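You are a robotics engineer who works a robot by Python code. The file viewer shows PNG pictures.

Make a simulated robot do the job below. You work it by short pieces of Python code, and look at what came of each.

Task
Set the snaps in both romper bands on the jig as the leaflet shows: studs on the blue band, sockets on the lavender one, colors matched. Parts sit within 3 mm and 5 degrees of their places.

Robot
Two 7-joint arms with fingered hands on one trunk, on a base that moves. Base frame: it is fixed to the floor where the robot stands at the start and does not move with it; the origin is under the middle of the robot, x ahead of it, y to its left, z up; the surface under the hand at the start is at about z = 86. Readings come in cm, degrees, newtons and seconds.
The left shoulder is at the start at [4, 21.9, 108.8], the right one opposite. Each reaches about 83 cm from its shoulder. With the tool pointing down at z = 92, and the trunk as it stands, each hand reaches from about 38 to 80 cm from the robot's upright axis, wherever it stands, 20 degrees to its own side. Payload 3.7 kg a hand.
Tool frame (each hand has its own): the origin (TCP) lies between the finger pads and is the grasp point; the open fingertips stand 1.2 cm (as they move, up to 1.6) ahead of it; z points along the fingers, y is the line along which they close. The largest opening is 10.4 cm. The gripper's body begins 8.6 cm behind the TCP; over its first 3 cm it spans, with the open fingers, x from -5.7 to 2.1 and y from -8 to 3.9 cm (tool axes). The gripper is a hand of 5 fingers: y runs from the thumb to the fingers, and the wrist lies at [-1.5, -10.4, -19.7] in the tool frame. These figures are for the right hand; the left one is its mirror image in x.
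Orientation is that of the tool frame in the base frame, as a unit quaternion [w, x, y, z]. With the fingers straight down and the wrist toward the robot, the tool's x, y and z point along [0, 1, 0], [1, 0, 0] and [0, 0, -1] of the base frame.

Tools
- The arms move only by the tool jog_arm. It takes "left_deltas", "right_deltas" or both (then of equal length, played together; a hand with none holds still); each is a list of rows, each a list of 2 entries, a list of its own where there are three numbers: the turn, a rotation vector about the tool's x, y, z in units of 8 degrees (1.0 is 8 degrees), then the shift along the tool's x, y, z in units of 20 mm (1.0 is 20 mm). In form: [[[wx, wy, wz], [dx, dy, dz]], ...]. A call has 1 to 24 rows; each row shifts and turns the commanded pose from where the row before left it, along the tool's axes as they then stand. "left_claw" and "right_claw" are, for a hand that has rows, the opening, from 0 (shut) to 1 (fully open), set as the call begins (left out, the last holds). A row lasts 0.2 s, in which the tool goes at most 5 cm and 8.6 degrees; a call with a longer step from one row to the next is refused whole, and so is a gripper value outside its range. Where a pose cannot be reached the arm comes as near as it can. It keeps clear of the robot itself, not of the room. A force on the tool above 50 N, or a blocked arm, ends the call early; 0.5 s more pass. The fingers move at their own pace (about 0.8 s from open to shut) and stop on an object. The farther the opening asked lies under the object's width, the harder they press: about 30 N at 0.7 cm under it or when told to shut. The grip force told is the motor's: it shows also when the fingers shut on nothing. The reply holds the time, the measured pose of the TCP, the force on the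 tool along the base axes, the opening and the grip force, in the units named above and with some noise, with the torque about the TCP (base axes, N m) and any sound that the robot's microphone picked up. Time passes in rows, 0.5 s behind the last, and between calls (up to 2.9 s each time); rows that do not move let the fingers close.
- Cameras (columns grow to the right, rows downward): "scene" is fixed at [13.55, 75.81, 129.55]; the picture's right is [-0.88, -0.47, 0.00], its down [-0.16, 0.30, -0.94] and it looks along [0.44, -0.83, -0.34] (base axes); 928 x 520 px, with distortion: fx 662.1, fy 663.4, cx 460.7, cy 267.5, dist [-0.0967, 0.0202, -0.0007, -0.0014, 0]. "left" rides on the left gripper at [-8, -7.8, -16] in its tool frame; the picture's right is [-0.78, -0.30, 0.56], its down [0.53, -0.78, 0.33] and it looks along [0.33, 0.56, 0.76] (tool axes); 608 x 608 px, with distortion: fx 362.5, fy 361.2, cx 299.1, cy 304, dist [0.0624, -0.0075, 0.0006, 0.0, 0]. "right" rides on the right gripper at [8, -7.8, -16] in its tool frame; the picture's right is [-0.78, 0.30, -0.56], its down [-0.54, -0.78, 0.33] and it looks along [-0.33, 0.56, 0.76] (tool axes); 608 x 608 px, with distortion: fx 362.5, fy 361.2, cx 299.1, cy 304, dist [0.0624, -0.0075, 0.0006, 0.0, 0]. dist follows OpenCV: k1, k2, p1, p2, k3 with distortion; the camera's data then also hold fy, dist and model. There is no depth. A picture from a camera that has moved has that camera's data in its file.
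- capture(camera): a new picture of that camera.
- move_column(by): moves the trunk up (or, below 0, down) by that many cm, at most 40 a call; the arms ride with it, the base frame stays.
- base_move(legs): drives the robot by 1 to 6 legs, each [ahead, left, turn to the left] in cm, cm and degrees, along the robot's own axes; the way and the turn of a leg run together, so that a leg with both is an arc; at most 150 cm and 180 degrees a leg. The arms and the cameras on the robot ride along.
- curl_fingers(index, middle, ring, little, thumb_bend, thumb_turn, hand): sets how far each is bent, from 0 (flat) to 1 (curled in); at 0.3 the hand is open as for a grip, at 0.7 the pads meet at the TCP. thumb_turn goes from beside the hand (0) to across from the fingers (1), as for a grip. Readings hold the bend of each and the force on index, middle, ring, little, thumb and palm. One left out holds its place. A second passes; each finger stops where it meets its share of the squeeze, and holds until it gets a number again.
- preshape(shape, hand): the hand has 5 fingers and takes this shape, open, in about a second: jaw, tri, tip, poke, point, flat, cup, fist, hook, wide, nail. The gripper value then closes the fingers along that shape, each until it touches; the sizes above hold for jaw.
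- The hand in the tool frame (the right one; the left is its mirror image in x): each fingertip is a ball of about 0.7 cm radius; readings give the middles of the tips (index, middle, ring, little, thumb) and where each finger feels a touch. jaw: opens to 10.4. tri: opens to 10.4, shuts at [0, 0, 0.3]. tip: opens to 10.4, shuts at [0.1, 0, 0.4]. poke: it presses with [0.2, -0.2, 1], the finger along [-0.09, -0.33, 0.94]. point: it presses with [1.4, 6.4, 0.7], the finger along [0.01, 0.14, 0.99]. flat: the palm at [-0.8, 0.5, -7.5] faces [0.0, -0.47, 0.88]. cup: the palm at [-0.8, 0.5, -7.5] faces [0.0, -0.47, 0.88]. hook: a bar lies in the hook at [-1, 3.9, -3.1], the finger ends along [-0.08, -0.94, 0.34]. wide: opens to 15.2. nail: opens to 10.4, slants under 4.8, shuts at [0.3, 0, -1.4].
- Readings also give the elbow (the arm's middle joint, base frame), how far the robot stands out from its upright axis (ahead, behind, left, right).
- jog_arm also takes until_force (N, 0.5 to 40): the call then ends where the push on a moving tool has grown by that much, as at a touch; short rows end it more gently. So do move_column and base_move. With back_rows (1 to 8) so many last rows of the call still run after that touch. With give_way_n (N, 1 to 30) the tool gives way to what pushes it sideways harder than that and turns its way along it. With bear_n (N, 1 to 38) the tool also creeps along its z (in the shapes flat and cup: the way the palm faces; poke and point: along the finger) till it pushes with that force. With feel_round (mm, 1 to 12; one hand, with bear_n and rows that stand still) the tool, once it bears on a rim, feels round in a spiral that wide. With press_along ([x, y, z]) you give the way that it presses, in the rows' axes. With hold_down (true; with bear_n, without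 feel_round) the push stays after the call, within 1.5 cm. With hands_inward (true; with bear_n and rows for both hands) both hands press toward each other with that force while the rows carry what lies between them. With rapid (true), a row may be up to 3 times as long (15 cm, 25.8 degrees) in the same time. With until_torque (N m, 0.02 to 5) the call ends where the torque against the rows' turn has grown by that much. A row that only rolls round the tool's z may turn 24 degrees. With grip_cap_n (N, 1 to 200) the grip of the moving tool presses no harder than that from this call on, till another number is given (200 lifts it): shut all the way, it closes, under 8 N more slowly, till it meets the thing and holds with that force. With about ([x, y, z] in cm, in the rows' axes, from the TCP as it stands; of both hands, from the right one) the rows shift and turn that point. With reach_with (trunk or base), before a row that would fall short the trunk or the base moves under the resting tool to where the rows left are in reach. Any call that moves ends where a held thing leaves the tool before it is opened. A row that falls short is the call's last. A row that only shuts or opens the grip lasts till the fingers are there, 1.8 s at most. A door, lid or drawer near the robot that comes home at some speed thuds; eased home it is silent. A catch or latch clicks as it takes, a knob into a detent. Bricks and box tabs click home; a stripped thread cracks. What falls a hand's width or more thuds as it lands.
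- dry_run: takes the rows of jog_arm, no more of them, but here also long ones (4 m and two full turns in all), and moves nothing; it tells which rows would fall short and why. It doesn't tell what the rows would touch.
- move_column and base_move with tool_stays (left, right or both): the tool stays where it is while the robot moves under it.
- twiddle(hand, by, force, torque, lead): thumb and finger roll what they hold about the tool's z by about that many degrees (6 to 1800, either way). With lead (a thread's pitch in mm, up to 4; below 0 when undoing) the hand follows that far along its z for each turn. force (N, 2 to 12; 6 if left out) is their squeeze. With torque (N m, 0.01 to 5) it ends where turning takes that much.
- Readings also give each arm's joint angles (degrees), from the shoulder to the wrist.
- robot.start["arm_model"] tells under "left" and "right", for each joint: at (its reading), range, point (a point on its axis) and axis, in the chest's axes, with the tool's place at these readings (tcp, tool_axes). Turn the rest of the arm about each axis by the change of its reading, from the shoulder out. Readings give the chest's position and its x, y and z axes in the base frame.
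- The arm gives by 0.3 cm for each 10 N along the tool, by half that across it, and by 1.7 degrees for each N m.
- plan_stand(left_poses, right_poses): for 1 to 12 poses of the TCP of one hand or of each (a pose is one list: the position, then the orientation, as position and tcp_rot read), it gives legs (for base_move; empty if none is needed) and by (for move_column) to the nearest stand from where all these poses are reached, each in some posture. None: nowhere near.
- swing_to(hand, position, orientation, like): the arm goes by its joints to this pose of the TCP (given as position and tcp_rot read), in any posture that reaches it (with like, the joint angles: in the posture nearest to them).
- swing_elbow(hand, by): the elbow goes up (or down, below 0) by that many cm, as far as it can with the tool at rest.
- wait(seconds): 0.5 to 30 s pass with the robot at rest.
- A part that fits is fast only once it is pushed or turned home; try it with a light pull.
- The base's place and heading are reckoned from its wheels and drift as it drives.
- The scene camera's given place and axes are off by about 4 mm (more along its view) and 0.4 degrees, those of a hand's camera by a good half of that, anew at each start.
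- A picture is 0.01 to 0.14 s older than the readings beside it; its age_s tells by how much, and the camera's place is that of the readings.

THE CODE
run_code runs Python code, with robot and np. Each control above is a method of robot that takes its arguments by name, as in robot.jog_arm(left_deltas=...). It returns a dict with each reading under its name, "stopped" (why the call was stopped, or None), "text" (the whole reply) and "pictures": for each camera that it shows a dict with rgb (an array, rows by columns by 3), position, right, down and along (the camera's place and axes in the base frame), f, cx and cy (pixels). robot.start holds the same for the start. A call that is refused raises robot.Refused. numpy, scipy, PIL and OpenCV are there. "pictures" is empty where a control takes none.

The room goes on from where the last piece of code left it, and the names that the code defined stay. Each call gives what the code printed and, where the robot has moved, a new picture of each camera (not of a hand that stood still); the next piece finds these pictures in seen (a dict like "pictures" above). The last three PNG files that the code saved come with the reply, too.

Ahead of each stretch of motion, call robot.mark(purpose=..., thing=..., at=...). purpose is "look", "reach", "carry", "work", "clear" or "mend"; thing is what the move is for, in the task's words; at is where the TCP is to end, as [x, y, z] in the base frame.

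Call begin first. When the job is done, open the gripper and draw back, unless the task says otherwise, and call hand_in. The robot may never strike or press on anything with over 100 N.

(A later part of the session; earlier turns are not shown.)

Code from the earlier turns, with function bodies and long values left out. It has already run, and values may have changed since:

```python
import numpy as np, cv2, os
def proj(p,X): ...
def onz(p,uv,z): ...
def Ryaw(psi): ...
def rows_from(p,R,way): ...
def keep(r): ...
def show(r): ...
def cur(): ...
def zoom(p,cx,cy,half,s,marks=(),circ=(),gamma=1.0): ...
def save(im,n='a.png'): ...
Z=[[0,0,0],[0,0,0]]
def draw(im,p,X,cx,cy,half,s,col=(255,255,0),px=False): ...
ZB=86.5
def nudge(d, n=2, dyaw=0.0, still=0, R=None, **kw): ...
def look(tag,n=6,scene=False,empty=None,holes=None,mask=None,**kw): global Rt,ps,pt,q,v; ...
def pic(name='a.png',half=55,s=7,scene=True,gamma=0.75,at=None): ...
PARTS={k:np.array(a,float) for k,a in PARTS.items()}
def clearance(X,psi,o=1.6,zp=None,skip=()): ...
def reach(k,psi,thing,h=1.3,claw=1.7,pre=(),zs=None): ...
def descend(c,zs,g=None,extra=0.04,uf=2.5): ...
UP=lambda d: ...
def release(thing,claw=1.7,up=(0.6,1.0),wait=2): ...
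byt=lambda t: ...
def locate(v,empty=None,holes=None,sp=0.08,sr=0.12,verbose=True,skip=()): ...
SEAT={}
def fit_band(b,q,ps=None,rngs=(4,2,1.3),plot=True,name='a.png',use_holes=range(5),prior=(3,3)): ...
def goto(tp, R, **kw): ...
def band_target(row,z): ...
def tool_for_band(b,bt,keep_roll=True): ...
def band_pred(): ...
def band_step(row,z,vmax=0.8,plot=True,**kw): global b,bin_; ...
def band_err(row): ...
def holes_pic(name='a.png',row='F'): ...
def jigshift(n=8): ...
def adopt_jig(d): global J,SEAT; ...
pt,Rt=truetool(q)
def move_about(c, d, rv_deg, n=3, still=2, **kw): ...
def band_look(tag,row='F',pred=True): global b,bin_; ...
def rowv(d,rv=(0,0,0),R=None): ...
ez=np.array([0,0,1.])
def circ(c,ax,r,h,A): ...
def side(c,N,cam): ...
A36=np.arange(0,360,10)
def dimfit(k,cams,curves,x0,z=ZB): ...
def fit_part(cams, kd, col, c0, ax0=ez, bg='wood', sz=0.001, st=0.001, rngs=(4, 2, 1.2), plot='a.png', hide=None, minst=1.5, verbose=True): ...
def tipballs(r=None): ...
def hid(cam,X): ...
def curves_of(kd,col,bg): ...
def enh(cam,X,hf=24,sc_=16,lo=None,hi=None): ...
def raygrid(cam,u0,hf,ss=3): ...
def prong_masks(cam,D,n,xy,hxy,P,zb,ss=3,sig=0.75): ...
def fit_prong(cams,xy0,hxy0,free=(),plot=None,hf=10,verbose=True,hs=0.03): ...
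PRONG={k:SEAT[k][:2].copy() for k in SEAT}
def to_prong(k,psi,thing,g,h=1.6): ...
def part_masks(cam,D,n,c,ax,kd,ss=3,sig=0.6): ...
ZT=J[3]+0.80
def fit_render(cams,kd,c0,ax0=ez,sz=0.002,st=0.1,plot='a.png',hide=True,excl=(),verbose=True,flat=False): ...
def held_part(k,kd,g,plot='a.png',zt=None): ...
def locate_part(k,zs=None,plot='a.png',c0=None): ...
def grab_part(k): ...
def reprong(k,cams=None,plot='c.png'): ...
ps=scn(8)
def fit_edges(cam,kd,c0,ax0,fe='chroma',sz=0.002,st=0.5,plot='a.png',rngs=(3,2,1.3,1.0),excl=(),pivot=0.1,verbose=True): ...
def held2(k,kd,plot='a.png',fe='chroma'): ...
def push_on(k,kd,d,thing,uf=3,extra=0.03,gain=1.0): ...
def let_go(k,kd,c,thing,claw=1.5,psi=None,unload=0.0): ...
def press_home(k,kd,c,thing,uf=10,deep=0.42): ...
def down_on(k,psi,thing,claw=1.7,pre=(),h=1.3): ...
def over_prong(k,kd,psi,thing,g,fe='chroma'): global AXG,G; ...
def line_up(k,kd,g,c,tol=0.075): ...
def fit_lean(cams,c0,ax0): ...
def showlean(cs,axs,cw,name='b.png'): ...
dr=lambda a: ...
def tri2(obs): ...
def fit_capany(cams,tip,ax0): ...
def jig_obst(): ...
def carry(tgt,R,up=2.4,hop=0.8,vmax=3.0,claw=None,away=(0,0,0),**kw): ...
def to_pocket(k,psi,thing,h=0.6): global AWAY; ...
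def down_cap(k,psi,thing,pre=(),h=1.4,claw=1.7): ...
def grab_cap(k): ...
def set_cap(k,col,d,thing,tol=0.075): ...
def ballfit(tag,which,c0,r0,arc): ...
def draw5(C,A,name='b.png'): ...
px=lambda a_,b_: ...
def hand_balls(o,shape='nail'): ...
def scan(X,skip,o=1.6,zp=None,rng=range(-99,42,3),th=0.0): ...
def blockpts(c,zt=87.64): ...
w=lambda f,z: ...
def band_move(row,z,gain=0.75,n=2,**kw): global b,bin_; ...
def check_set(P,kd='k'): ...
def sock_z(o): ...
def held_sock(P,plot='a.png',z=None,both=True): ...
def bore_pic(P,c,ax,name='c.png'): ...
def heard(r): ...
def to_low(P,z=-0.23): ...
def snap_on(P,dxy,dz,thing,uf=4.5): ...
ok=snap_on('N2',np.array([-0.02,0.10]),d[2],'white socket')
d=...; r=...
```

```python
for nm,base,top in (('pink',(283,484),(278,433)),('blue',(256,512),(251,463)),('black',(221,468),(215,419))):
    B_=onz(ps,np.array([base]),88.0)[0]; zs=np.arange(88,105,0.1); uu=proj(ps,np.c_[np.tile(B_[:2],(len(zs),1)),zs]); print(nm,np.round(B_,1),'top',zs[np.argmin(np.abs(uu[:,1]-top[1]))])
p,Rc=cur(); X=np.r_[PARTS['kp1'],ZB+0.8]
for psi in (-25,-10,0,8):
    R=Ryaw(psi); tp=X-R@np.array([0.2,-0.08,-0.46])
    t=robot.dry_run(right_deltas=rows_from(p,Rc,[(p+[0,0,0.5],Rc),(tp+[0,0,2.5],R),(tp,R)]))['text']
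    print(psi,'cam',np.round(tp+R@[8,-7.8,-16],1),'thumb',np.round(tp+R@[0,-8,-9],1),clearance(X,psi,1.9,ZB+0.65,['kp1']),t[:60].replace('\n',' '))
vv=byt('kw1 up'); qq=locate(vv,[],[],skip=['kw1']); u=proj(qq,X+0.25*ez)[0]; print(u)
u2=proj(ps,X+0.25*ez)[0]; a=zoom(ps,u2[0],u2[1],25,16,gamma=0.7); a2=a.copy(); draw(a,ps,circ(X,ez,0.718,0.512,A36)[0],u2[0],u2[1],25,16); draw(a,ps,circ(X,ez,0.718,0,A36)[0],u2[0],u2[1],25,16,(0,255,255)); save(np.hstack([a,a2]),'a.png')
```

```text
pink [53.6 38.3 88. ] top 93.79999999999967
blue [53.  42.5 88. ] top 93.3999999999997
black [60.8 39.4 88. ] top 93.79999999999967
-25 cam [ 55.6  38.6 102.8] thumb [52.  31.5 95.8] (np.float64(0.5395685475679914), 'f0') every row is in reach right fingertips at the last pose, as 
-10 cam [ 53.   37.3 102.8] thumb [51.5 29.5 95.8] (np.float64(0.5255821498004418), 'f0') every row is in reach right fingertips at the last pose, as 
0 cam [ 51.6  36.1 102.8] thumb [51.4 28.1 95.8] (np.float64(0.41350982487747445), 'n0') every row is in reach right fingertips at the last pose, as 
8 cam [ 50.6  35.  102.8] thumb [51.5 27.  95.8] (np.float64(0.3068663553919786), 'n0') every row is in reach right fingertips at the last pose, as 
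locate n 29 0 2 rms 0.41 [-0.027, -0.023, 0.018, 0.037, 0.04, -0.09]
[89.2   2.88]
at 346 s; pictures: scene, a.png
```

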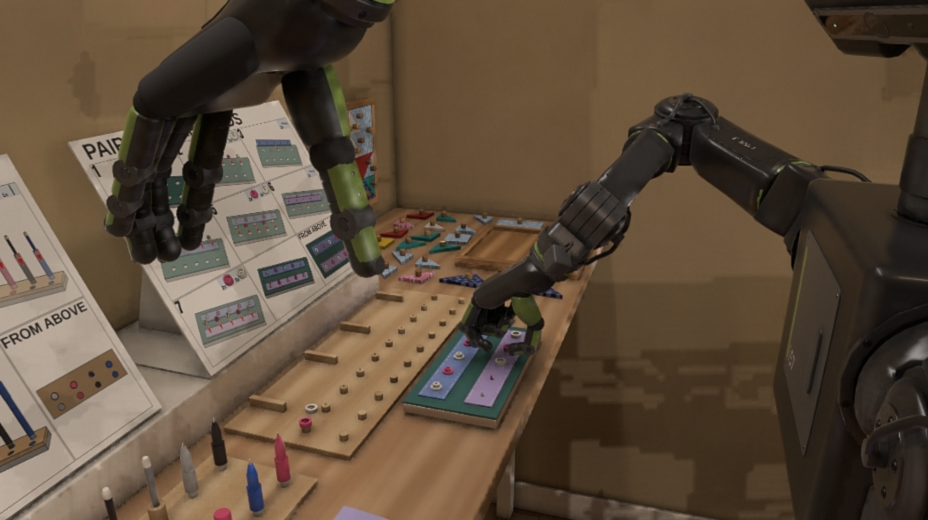

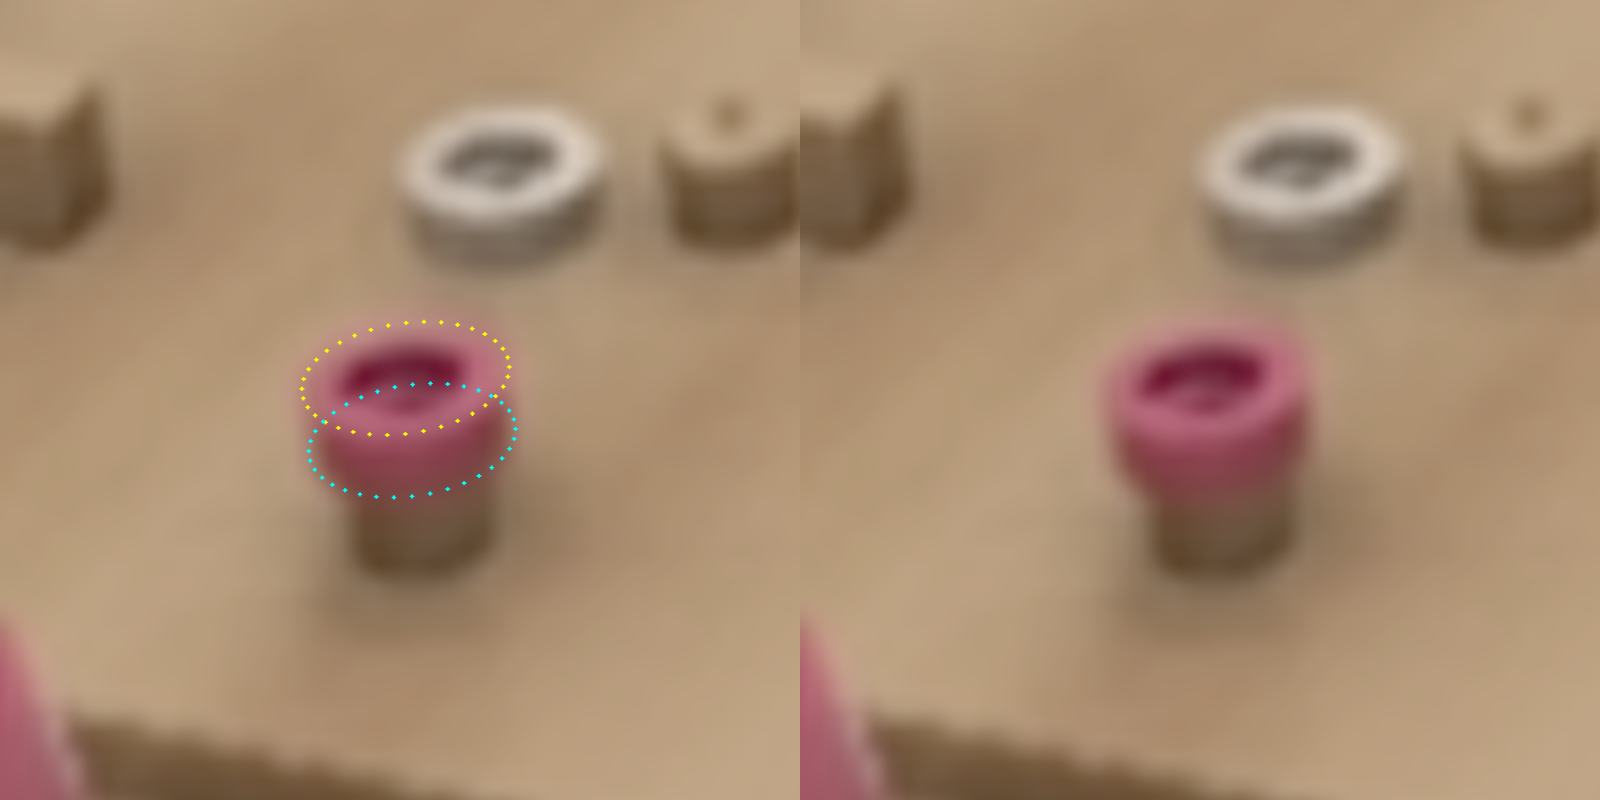

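```python
GRIP=np.array([0.2,-0.08,-0.35])
r=reach('kp1',-3,'pink socket',claw=2.0,h=1.2); look('kp1 above',skip=['kp1'],scene=True); c=locate_part('kp1',plot='c.png'); print(c[:2]-PARTS['kp1'])
if np.linalg.norm(c[:2]-PARTS['kp1'])<0.25:
    r=descend(c,ZB+0.8,extra=0.0,uf=3); look('kp1 down',skip=['kp1'],scene=True); c=locate_part('kp1')
pic('b.png')
```

```text
t 348.0 pos [59.52, 28.0, 88.28] F [-1.7, -0.2, 0.0] M [-0.01, -0.04, 0.03] open 1.89 grip 0.1 ff [0.1, 0.0, 0.0, 0.1, 0.1, 0.0] tips [0.24, 1.73, -1.29] [0.2, -1.81, -1.53] q [101.0, 4.4, -107.8, 74.0, -112.4, 72.7, -91.7] stopped None
    right joints allow a turn about the tool's z of : [60.0, -60.0]
locate n 16 0 0 rms 0.49 [0.073, 0.01, -0.011, 0.004, -0.045, -0.019]
tool [59.599, 28.055, 88.151] yaw -3.28 tilt [-0.15 -0.01]
part [59.289, 28.266, 87.3] axis [-0.0, 0.0] rms 0.74 in tool [0.194, -0.32, 0.852] [-0.0, -0.2]
[ 0.   -0.04]
move [-0.24  0.01 -1.2 ]
t 349.7 pos [59.28, 27.78, 87.03] F [-0.5, -0.7, -0.6] M [-0.01, 0.02, 0.02] open 1.89 grip 0.0 ff [0.0, 0.0, 0.0, 0.0, 0.0, 0.1] tips [0.24, 1.73, -1.29] [0.2, -1.81, -1.53] q [100.1, 4.8, -108.5, 75.1, -113.6, 72.1, -90.2] stopped None
    right joints allow a turn about the tool's z of : [60.0, -60.0]
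locate n 13 0 0 rms 0.47 [0.05, 0.008, -0.008, 0.006, -0.03, 0.004]
tool [59.351, 28.001, 87.028] yaw -3.27 tilt [-0.18  0.01]
part [59.282, 28.409, 87.3] axis [0.0, -0.0] rms 0.76 in tool [0.404, -0.093, -0.272] [0.0, -0.2]
at 350 s; pictures: scene, right, c.png, a.png, b.png
```

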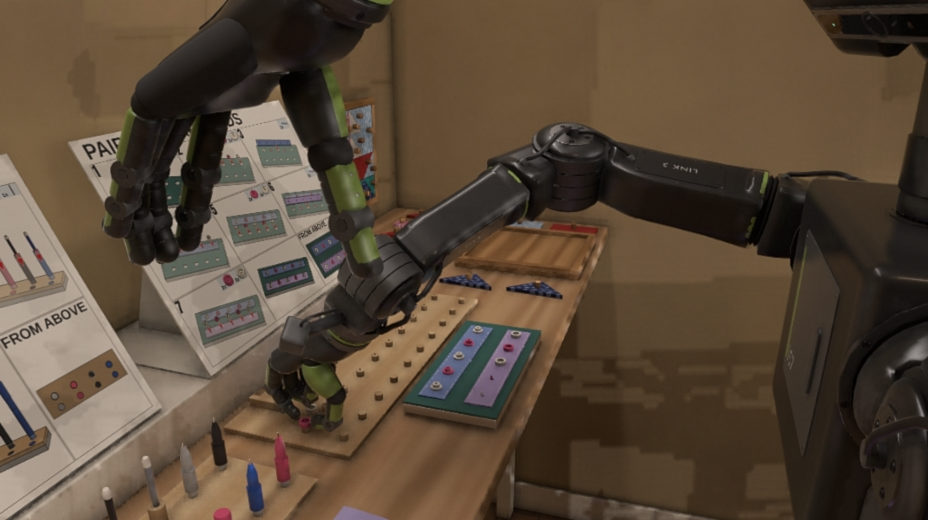

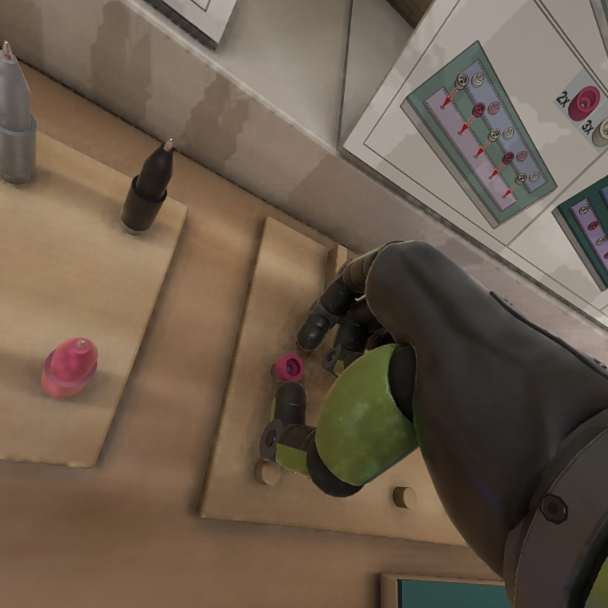

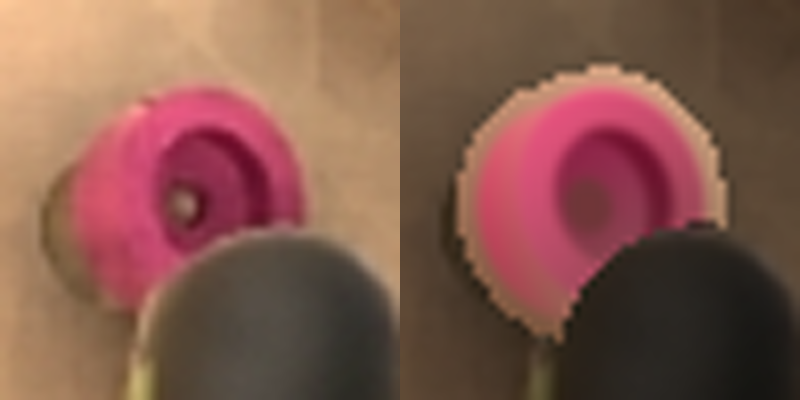

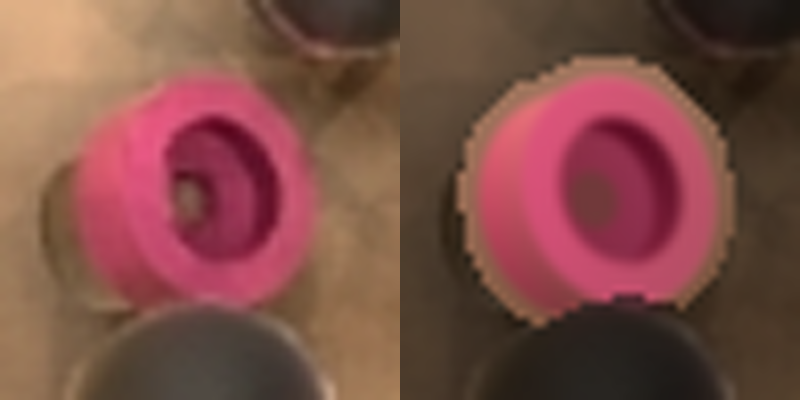

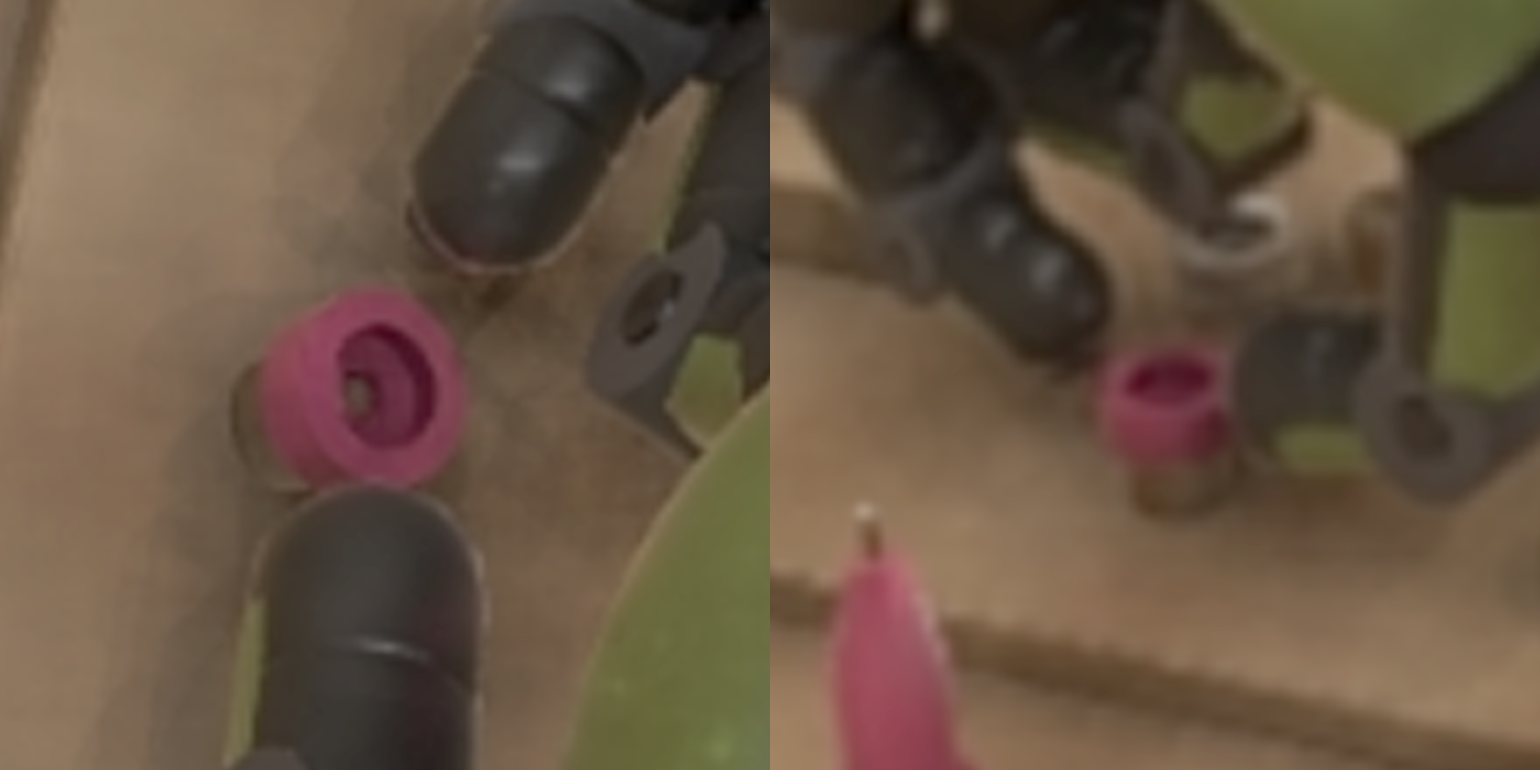

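```python
r=nudge(0.17*Rt[:,0]*[1,1,0]+[0,0,-0.1],n=1,until_force=3)
look('kp1 down2',skip=['kp1'],scene=True); c=locate_part('kp1',c0=c); t=Rt.T@(c-pt)
if 0.1<t[0]<0.31 and abs(t[1]+0.08)<0.15 and -0.5<t[2]<-0.27:
    r=keep(robot.jog_arm(right_deltas=[Z]*3,right_claw=0,grip_cap_n=3)); show(r)
    look('kp1 shut',skip=['kp1'],scene=True); c=locate_part('kp1',c0=c)
pic('b.png')
```

```text
t 350.3 pos [59.2, 28.12, 86.95] F [-0.3, -1.2, -0.5] M [0.02, 0.0, -0.01] open 1.89 grip 0.1 ff [0.0, 0.1, 0.0, 0.0, 0.0, 0.0] tips [0.24, 1.73, -1.29] [0.2, -1.81, -1.53] q [100.0, 4.4, -108.5, 74.8, -113.6, 72.1, -90.2] stopped None
    right joints allow a turn about the tool's z of : [60.0, -60.0]
locate n 13 0 0 rms 0.43 [0.071, 0.01, -0.01, 0.014, -0.039, 0.048]
tool [59.296, 28.307, 87.025] yaw -3.27 tilt [-0.13 -0.08]
part [59.297, 28.46, 87.3] axis [0.0, 0.0] rms 0.74 in tool [0.153, -0.009, -0.275] [-0.1, -0.1]
t 351.6 pos [59.18, 28.14, 86.99] F [-0.4, -0.7, 1.9] M [0.0, -0.04, -0.04] open 0.82 grip 3.2 ff [3.6, 0.0, 0.0, 0.0, 4.0, 0.0] tips [0.35, 1.1, -1.25] [0.23, -1.53, -1.61] q [100.0, 4.4, -108.4, 74.7, -113.5, 72.1, -90.2] stopped None
    right_mean force : [0.18, -0.2, 0.96]
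    right_touch : [[0.2, 0.43, -1.01], None, None, None, [0.19, -0.74, -0.99]]
    right joints allow a turn about the tool's z of : [60.0, -60.0]
locate n 13 0 0 rms 0.42 [0.075, 0.011, -0.011, 0.014, -0.041, 0.045]
tool [59.281, 28.315, 87.072] yaw -3.25 tilt [-0.13 -0.06]
part [59.24, 28.441, 87.3] axis [-0.0, 0.0] rms 1.03 in tool [0.124, -0.049, -0.228] [-0.1, -0.1]
at 352 s; pictures: scene, right, a.png, b.png
```

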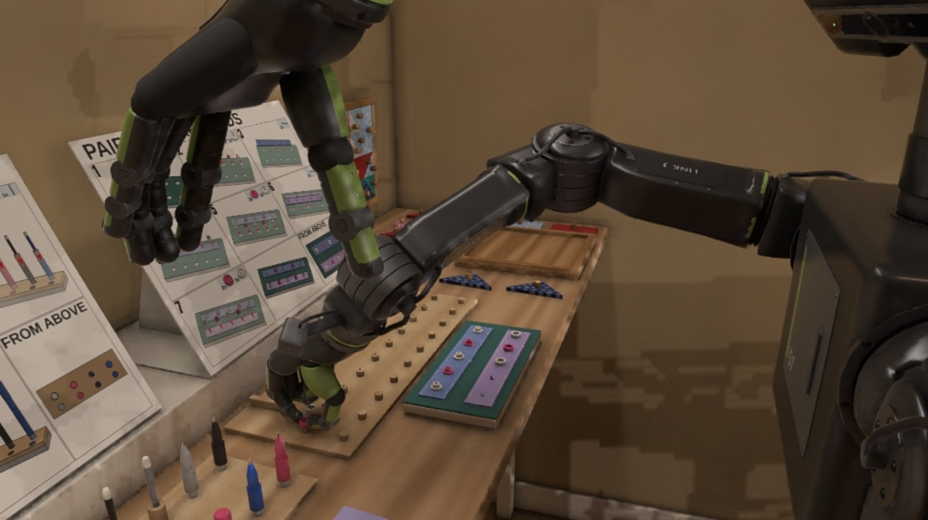

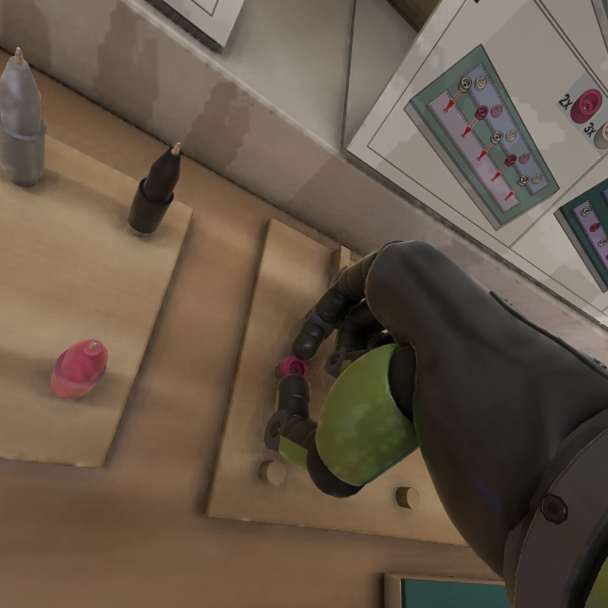

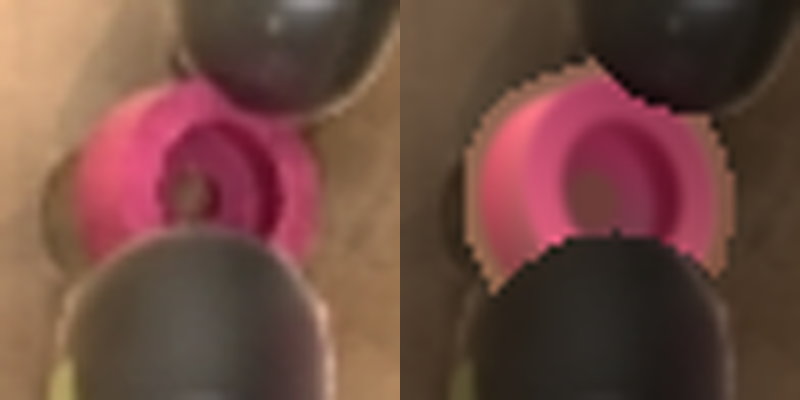

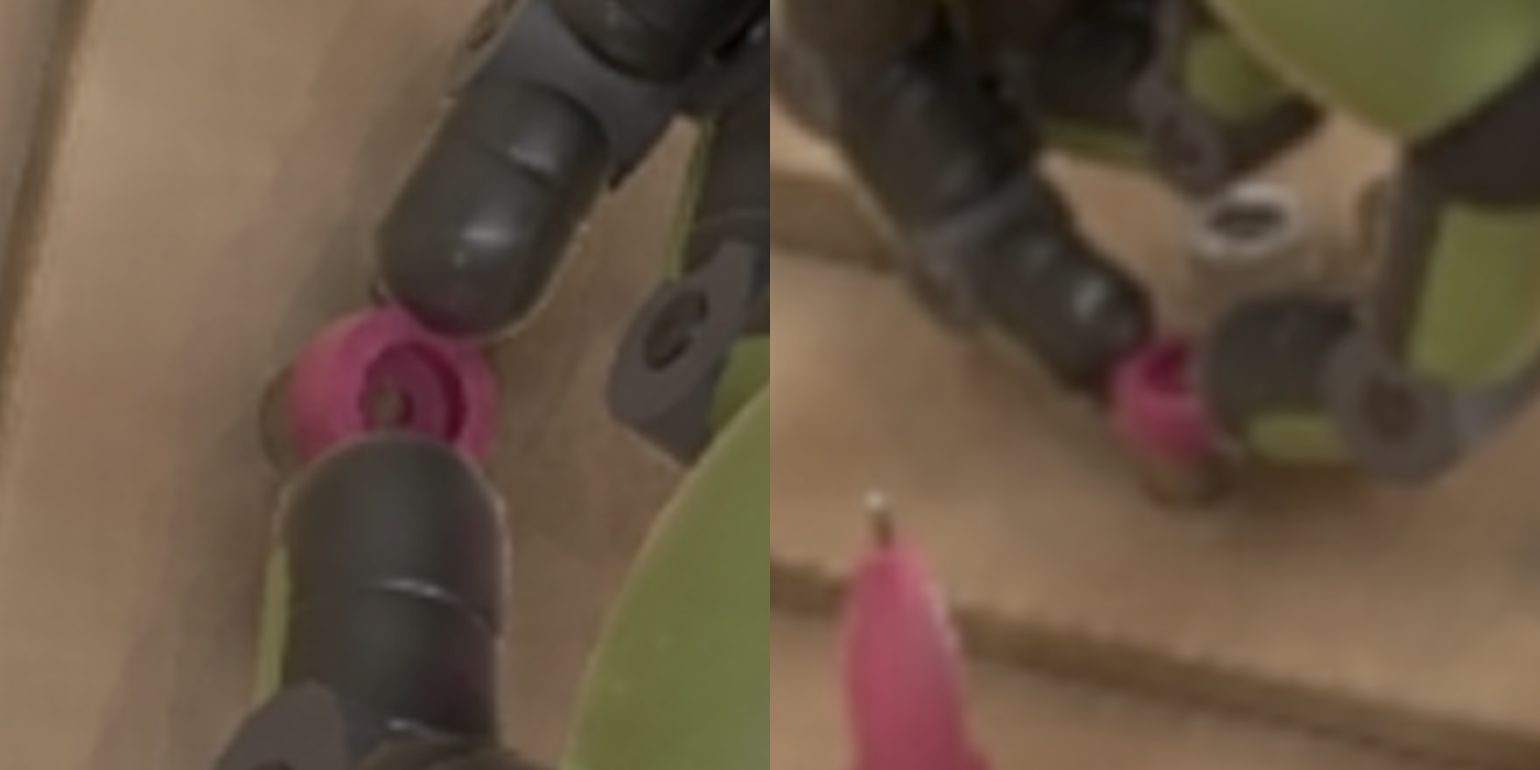

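```python
del PARTS['kp1']; SOCKG=np.array([0.15,-0.08,-0.22])
r=to_prong('N1',3,'pink socket',SOCKG,h=1.9); look('N1 above',n=10,scene=True)
if not (0.6<r['right_opening']<1.2) or r['stopped']: pic('b.png'); raise RuntimeError('hold changed')
PRONG['N1']=reprong('N1'); print(PRONG['N1']-SEAT['N1'][:2])
c,ax,d=held_sock('N1',z=-0.22)
```

```text
t 354.5 pos [45.18, 9.43, 89.58] F [0.0, 0.0, -0.2] M [0.0, 0.0, 0.0] open 0.78 grip 2.8 ff [3.0, 0.1, 0.0, 0.0, 3.3, 0.1] tips [0.3, 1.0, -1.3] [0.23, -1.53, -1.61] q [112.3, 43.6, -112.6, 131.9, -120.6, 77.4, -80.6] stopped None
    right_touch : [[0.16, 0.49, -0.85], None, None, None, [0.04, -0.78, -0.86]]
    right joints allow a turn about the tool's z of : [290.0, -60.0]
locate n 46 0 1 rms 1.12 [0.011, -0.022, 0.027, 0.063, -0.036, 0.09]
tool [45.204, 9.316, 89.542] yaw 3.09 tilt [0.23 0.13]
prong [44.987, 9.7] hole [44.952, 9.655] rel [0.035, 0.045] {} rms 1.07
   prong - pocket [-0.02  0.05]
[-0.06  0.03]
part [45.131, 9.467, 89.762] axis [-7.7, 2.5] rms 1.09 in tool [0.156, -0.064, -0.22] [3.0, -7.3]
  to tip [-0.14  0.23 -1.62]
at 354 s; pictures: scene, right, c.png, a.png, d.png
```

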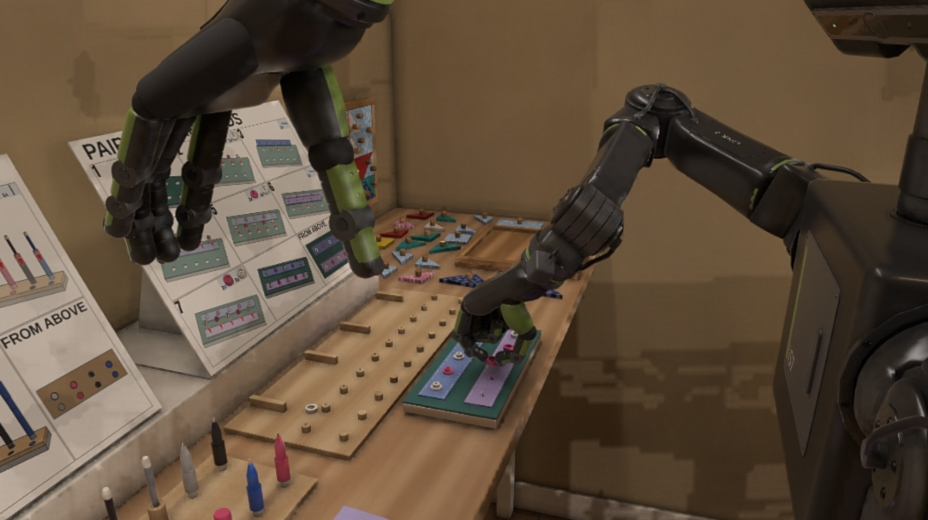

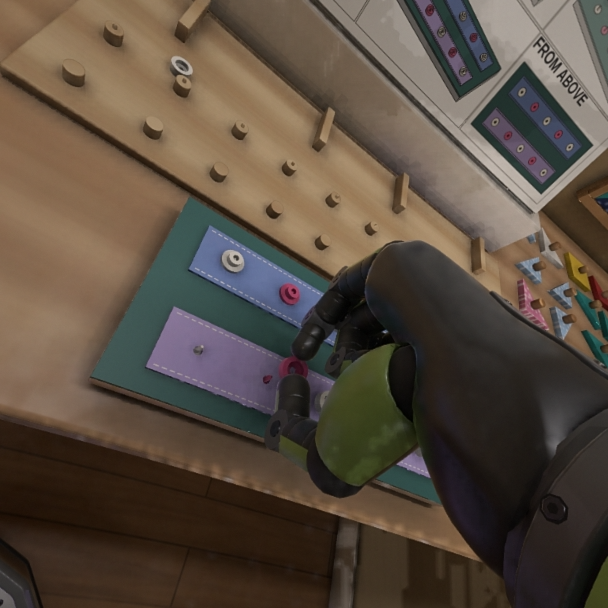

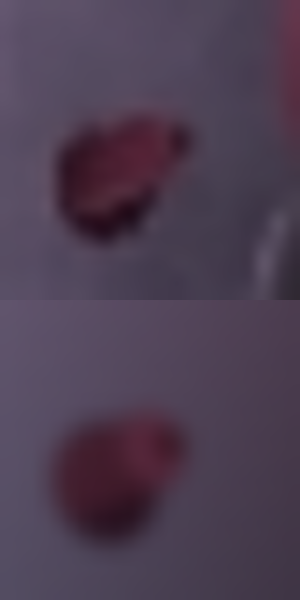

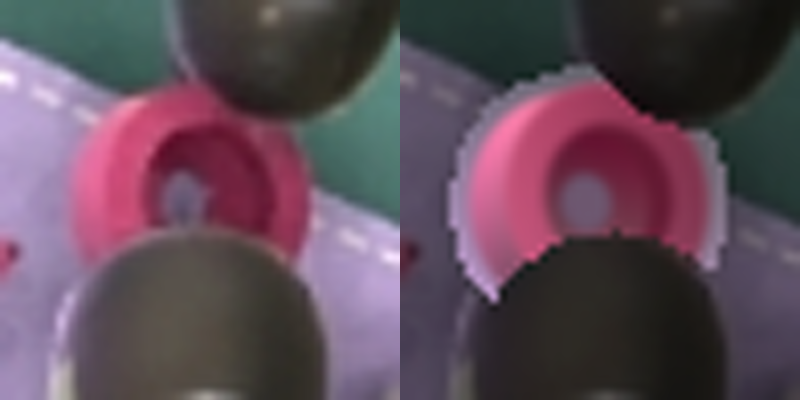

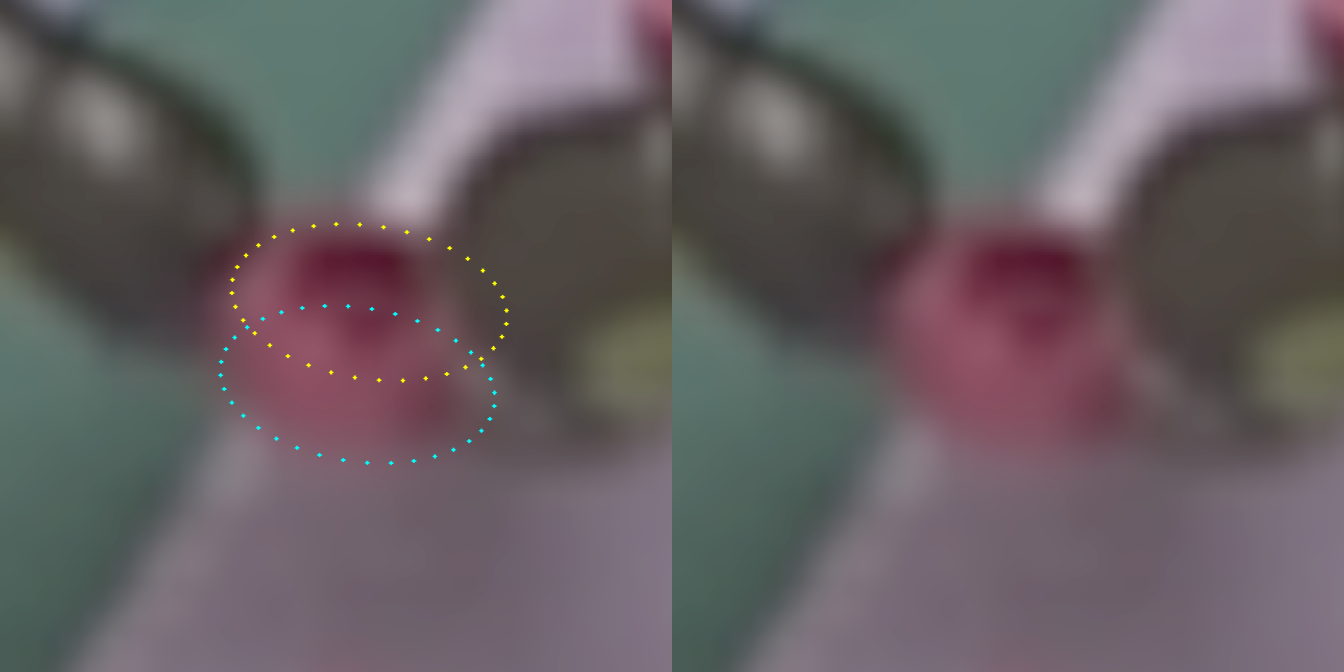

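```python
vv=byt('N2 done'); qq=locate(vv,[],[]); x1=reprong('N1',cams=[qq],plot=None); x0=reprong('N0',cams=[qq],plot=None)
PRONG['N1']=0.5*(PRONG['N1']+x1); PRONG['N0']=x0; print(PRONG['N1'],PRONG['N0'])
c,ax,d=to_low('N1',z=-0.23)
```

```text
locate n 52 0 1 rms 0.65 [-0.035, -0.003, -0.042, 0.103, -0.01, -0.098]
prong [45.007, 9.653] hole [44.95, 9.635] rel [0.057, 0.018] {} rms 0.59
   prong - pocket [0. 0.]
prong [44.303, 13.773] hole [44.259, 13.767] rel [0.044, 0.005] {} rms 0.60
   prong - pocket [-0.02 -0.02]
[45.    9.68] [44.3  13.77]
part [45.125, 9.472, 89.772] axis [-7.6, 2.5] rms 1.09 in tool [0.16, -0.069, -0.23] [3.0, -7.3]
  to tip [-0.13  0.2  -1.63]
t 356.2 pos [45.19, 9.6, 88.19] F [0.0, 0.0, 0.3] M [0.02, 0.02, -0.01] open 0.76 grip 3.5 ff [3.0, 0.0, 0.1, 0.0, 3.2, 0.0] tips [0.3, 1.0, -1.3] [0.23, -1.53, -1.61] q [110.1, 42.9, -113.5, 131.7, -123.4, 77.1, -79.2] stopped None
    right_touch : [[0.04, 0.49, -0.76], None, None, None, [0.06, -0.9, -0.82]]
    right joints allow a turn about the tool's z of : [290.0, -60.0]
locate n 43 0 1 rms 0.69 [0.124, -0.017, 0.037, 0.038, -0.071, 0.002]
tool [45.235, 9.528, 88.141] yaw 3.06 tilt [0.09 0.06]
part [45.162, 9.674, 88.371] axis [-9.3, 3.8] rms 0.98 in tool [0.15, -0.065, -0.23] [4.3, -9.0]
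  to tip [-0.17  0.   -0.23]
at 356 s; pictures: scene, right, a.png, d.png, c.png
```

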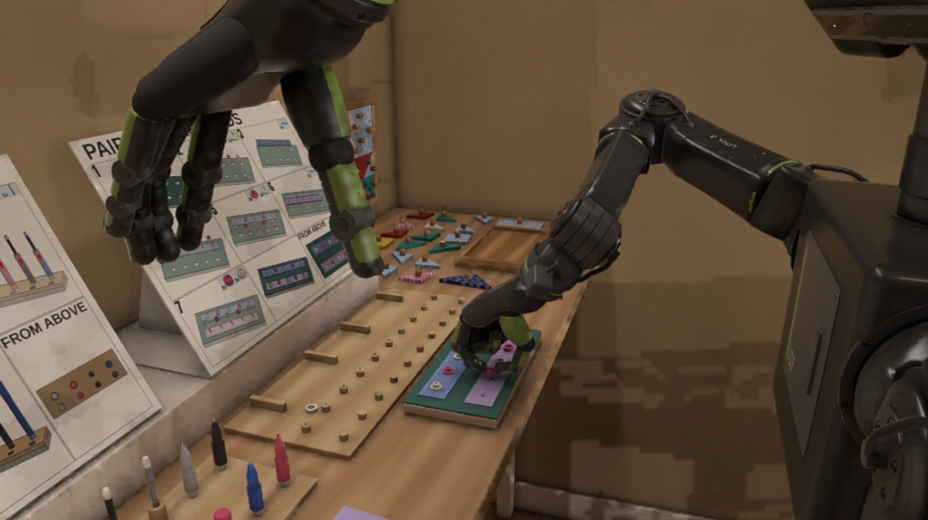

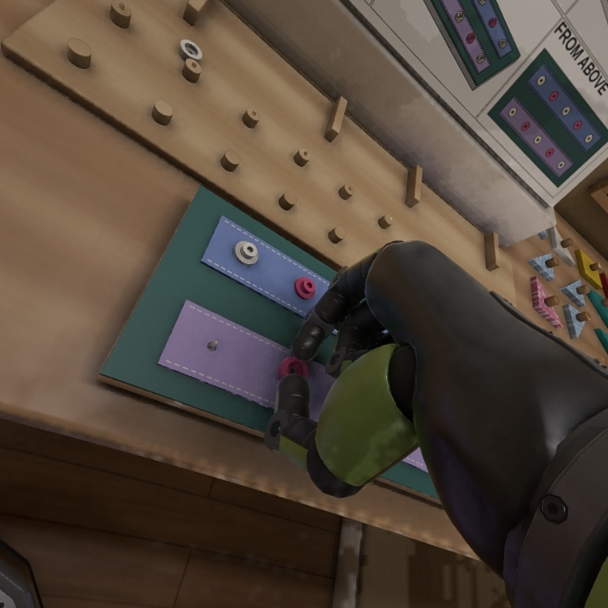

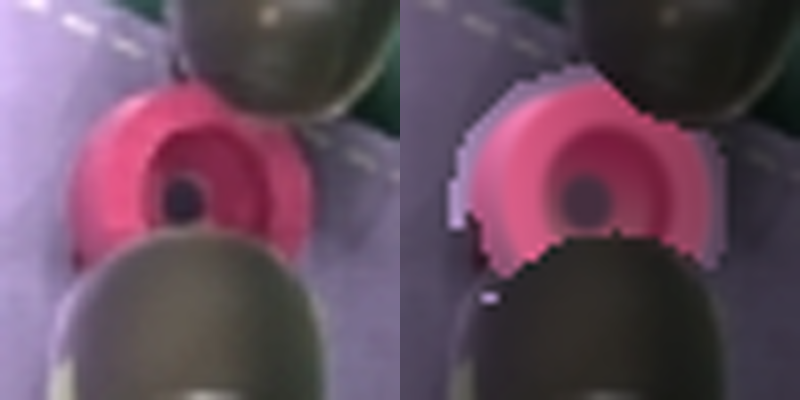

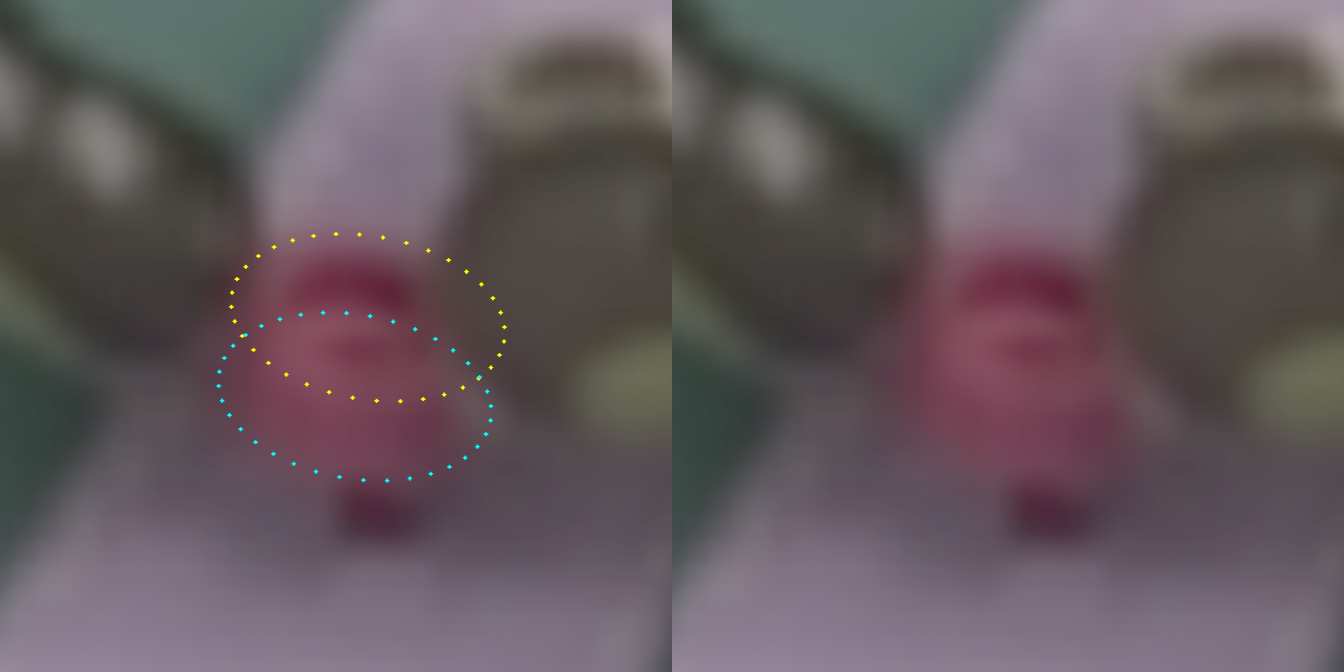

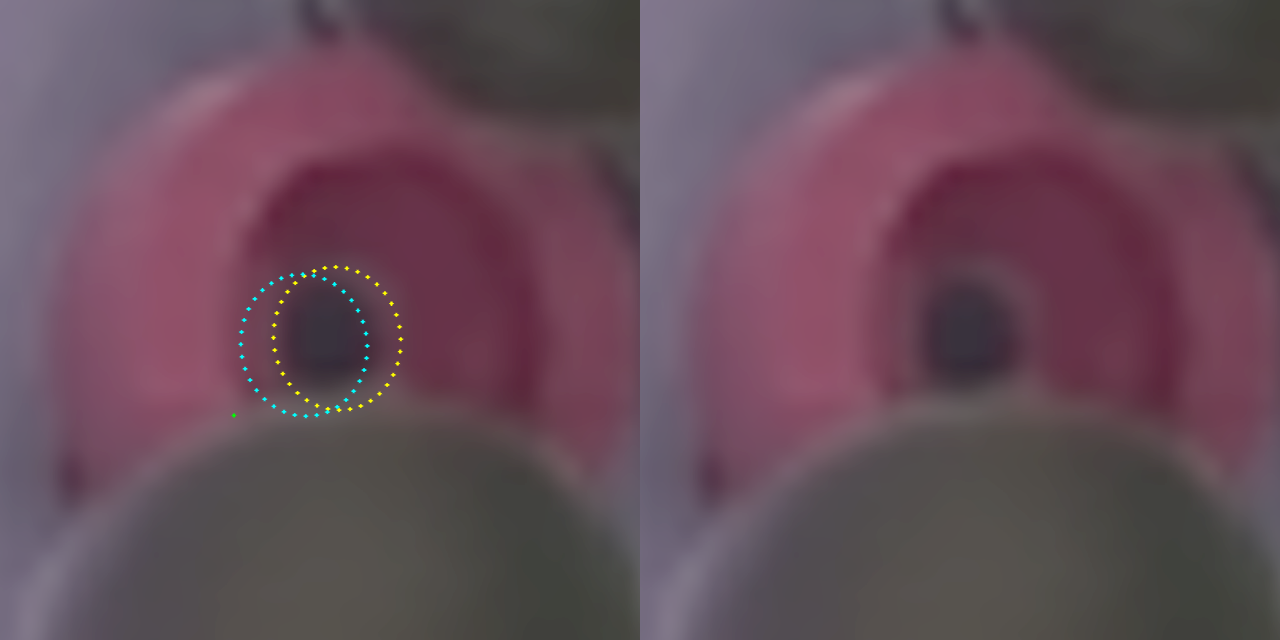

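```python
r=nudge(np.r_[d[:2]*0.85,d[2]+0.1],n=1,until_force=3)
look('N1 low2',n=10,scene=True); c,ax,d=held_sock('N1',z=-0.23); bore_pic('N1',c,ax)
if np.hypot(*d[:2])<0.1: ok=snap_on('N1',d[:2]*0.7,d[2]-0.1,'pink socket',uf=5); print(ok)
```

```text
t 356.7 pos [44.84, 9.63, 88.21] F [0.3, -0.1, -1.1] M [0.0, 0.06, -0.02] open 0.68 grip 3.4 ff [3.0, 0.1, 0.0, 0.0, 3.2, 0.0] tips [0.38, 0.91, -1.33] [0.19, -1.41, -1.34] q [110.0, 42.8, -113.6, 132.1, -123.6, 77.3, -78.7] stopped None
    right_touch : [[0.07, 0.47, -0.78], None, None, None, [0.06, -0.99, -0.69]]
    right joints allow a turn about the tool's z of : [290.0, -60.0]
locate n 43 0 1 rms 0.48 [-0.038, -0.07, -0.046, 0.002, 0.099, -0.036]
tool [44.975, 9.535, 88.138] yaw 3.06 tilt [-0.01 -0.04]
part [44.782, 9.712, 88.368] axis [-13.8, 4.7] rms 0.86 in tool [0.186, -0.183, -0.23] [5.4, -13.5]
  to tip [ 0.21 -0.04 -0.23]
at 357 s; pictures: scene, a.png, d.png, c.png
```

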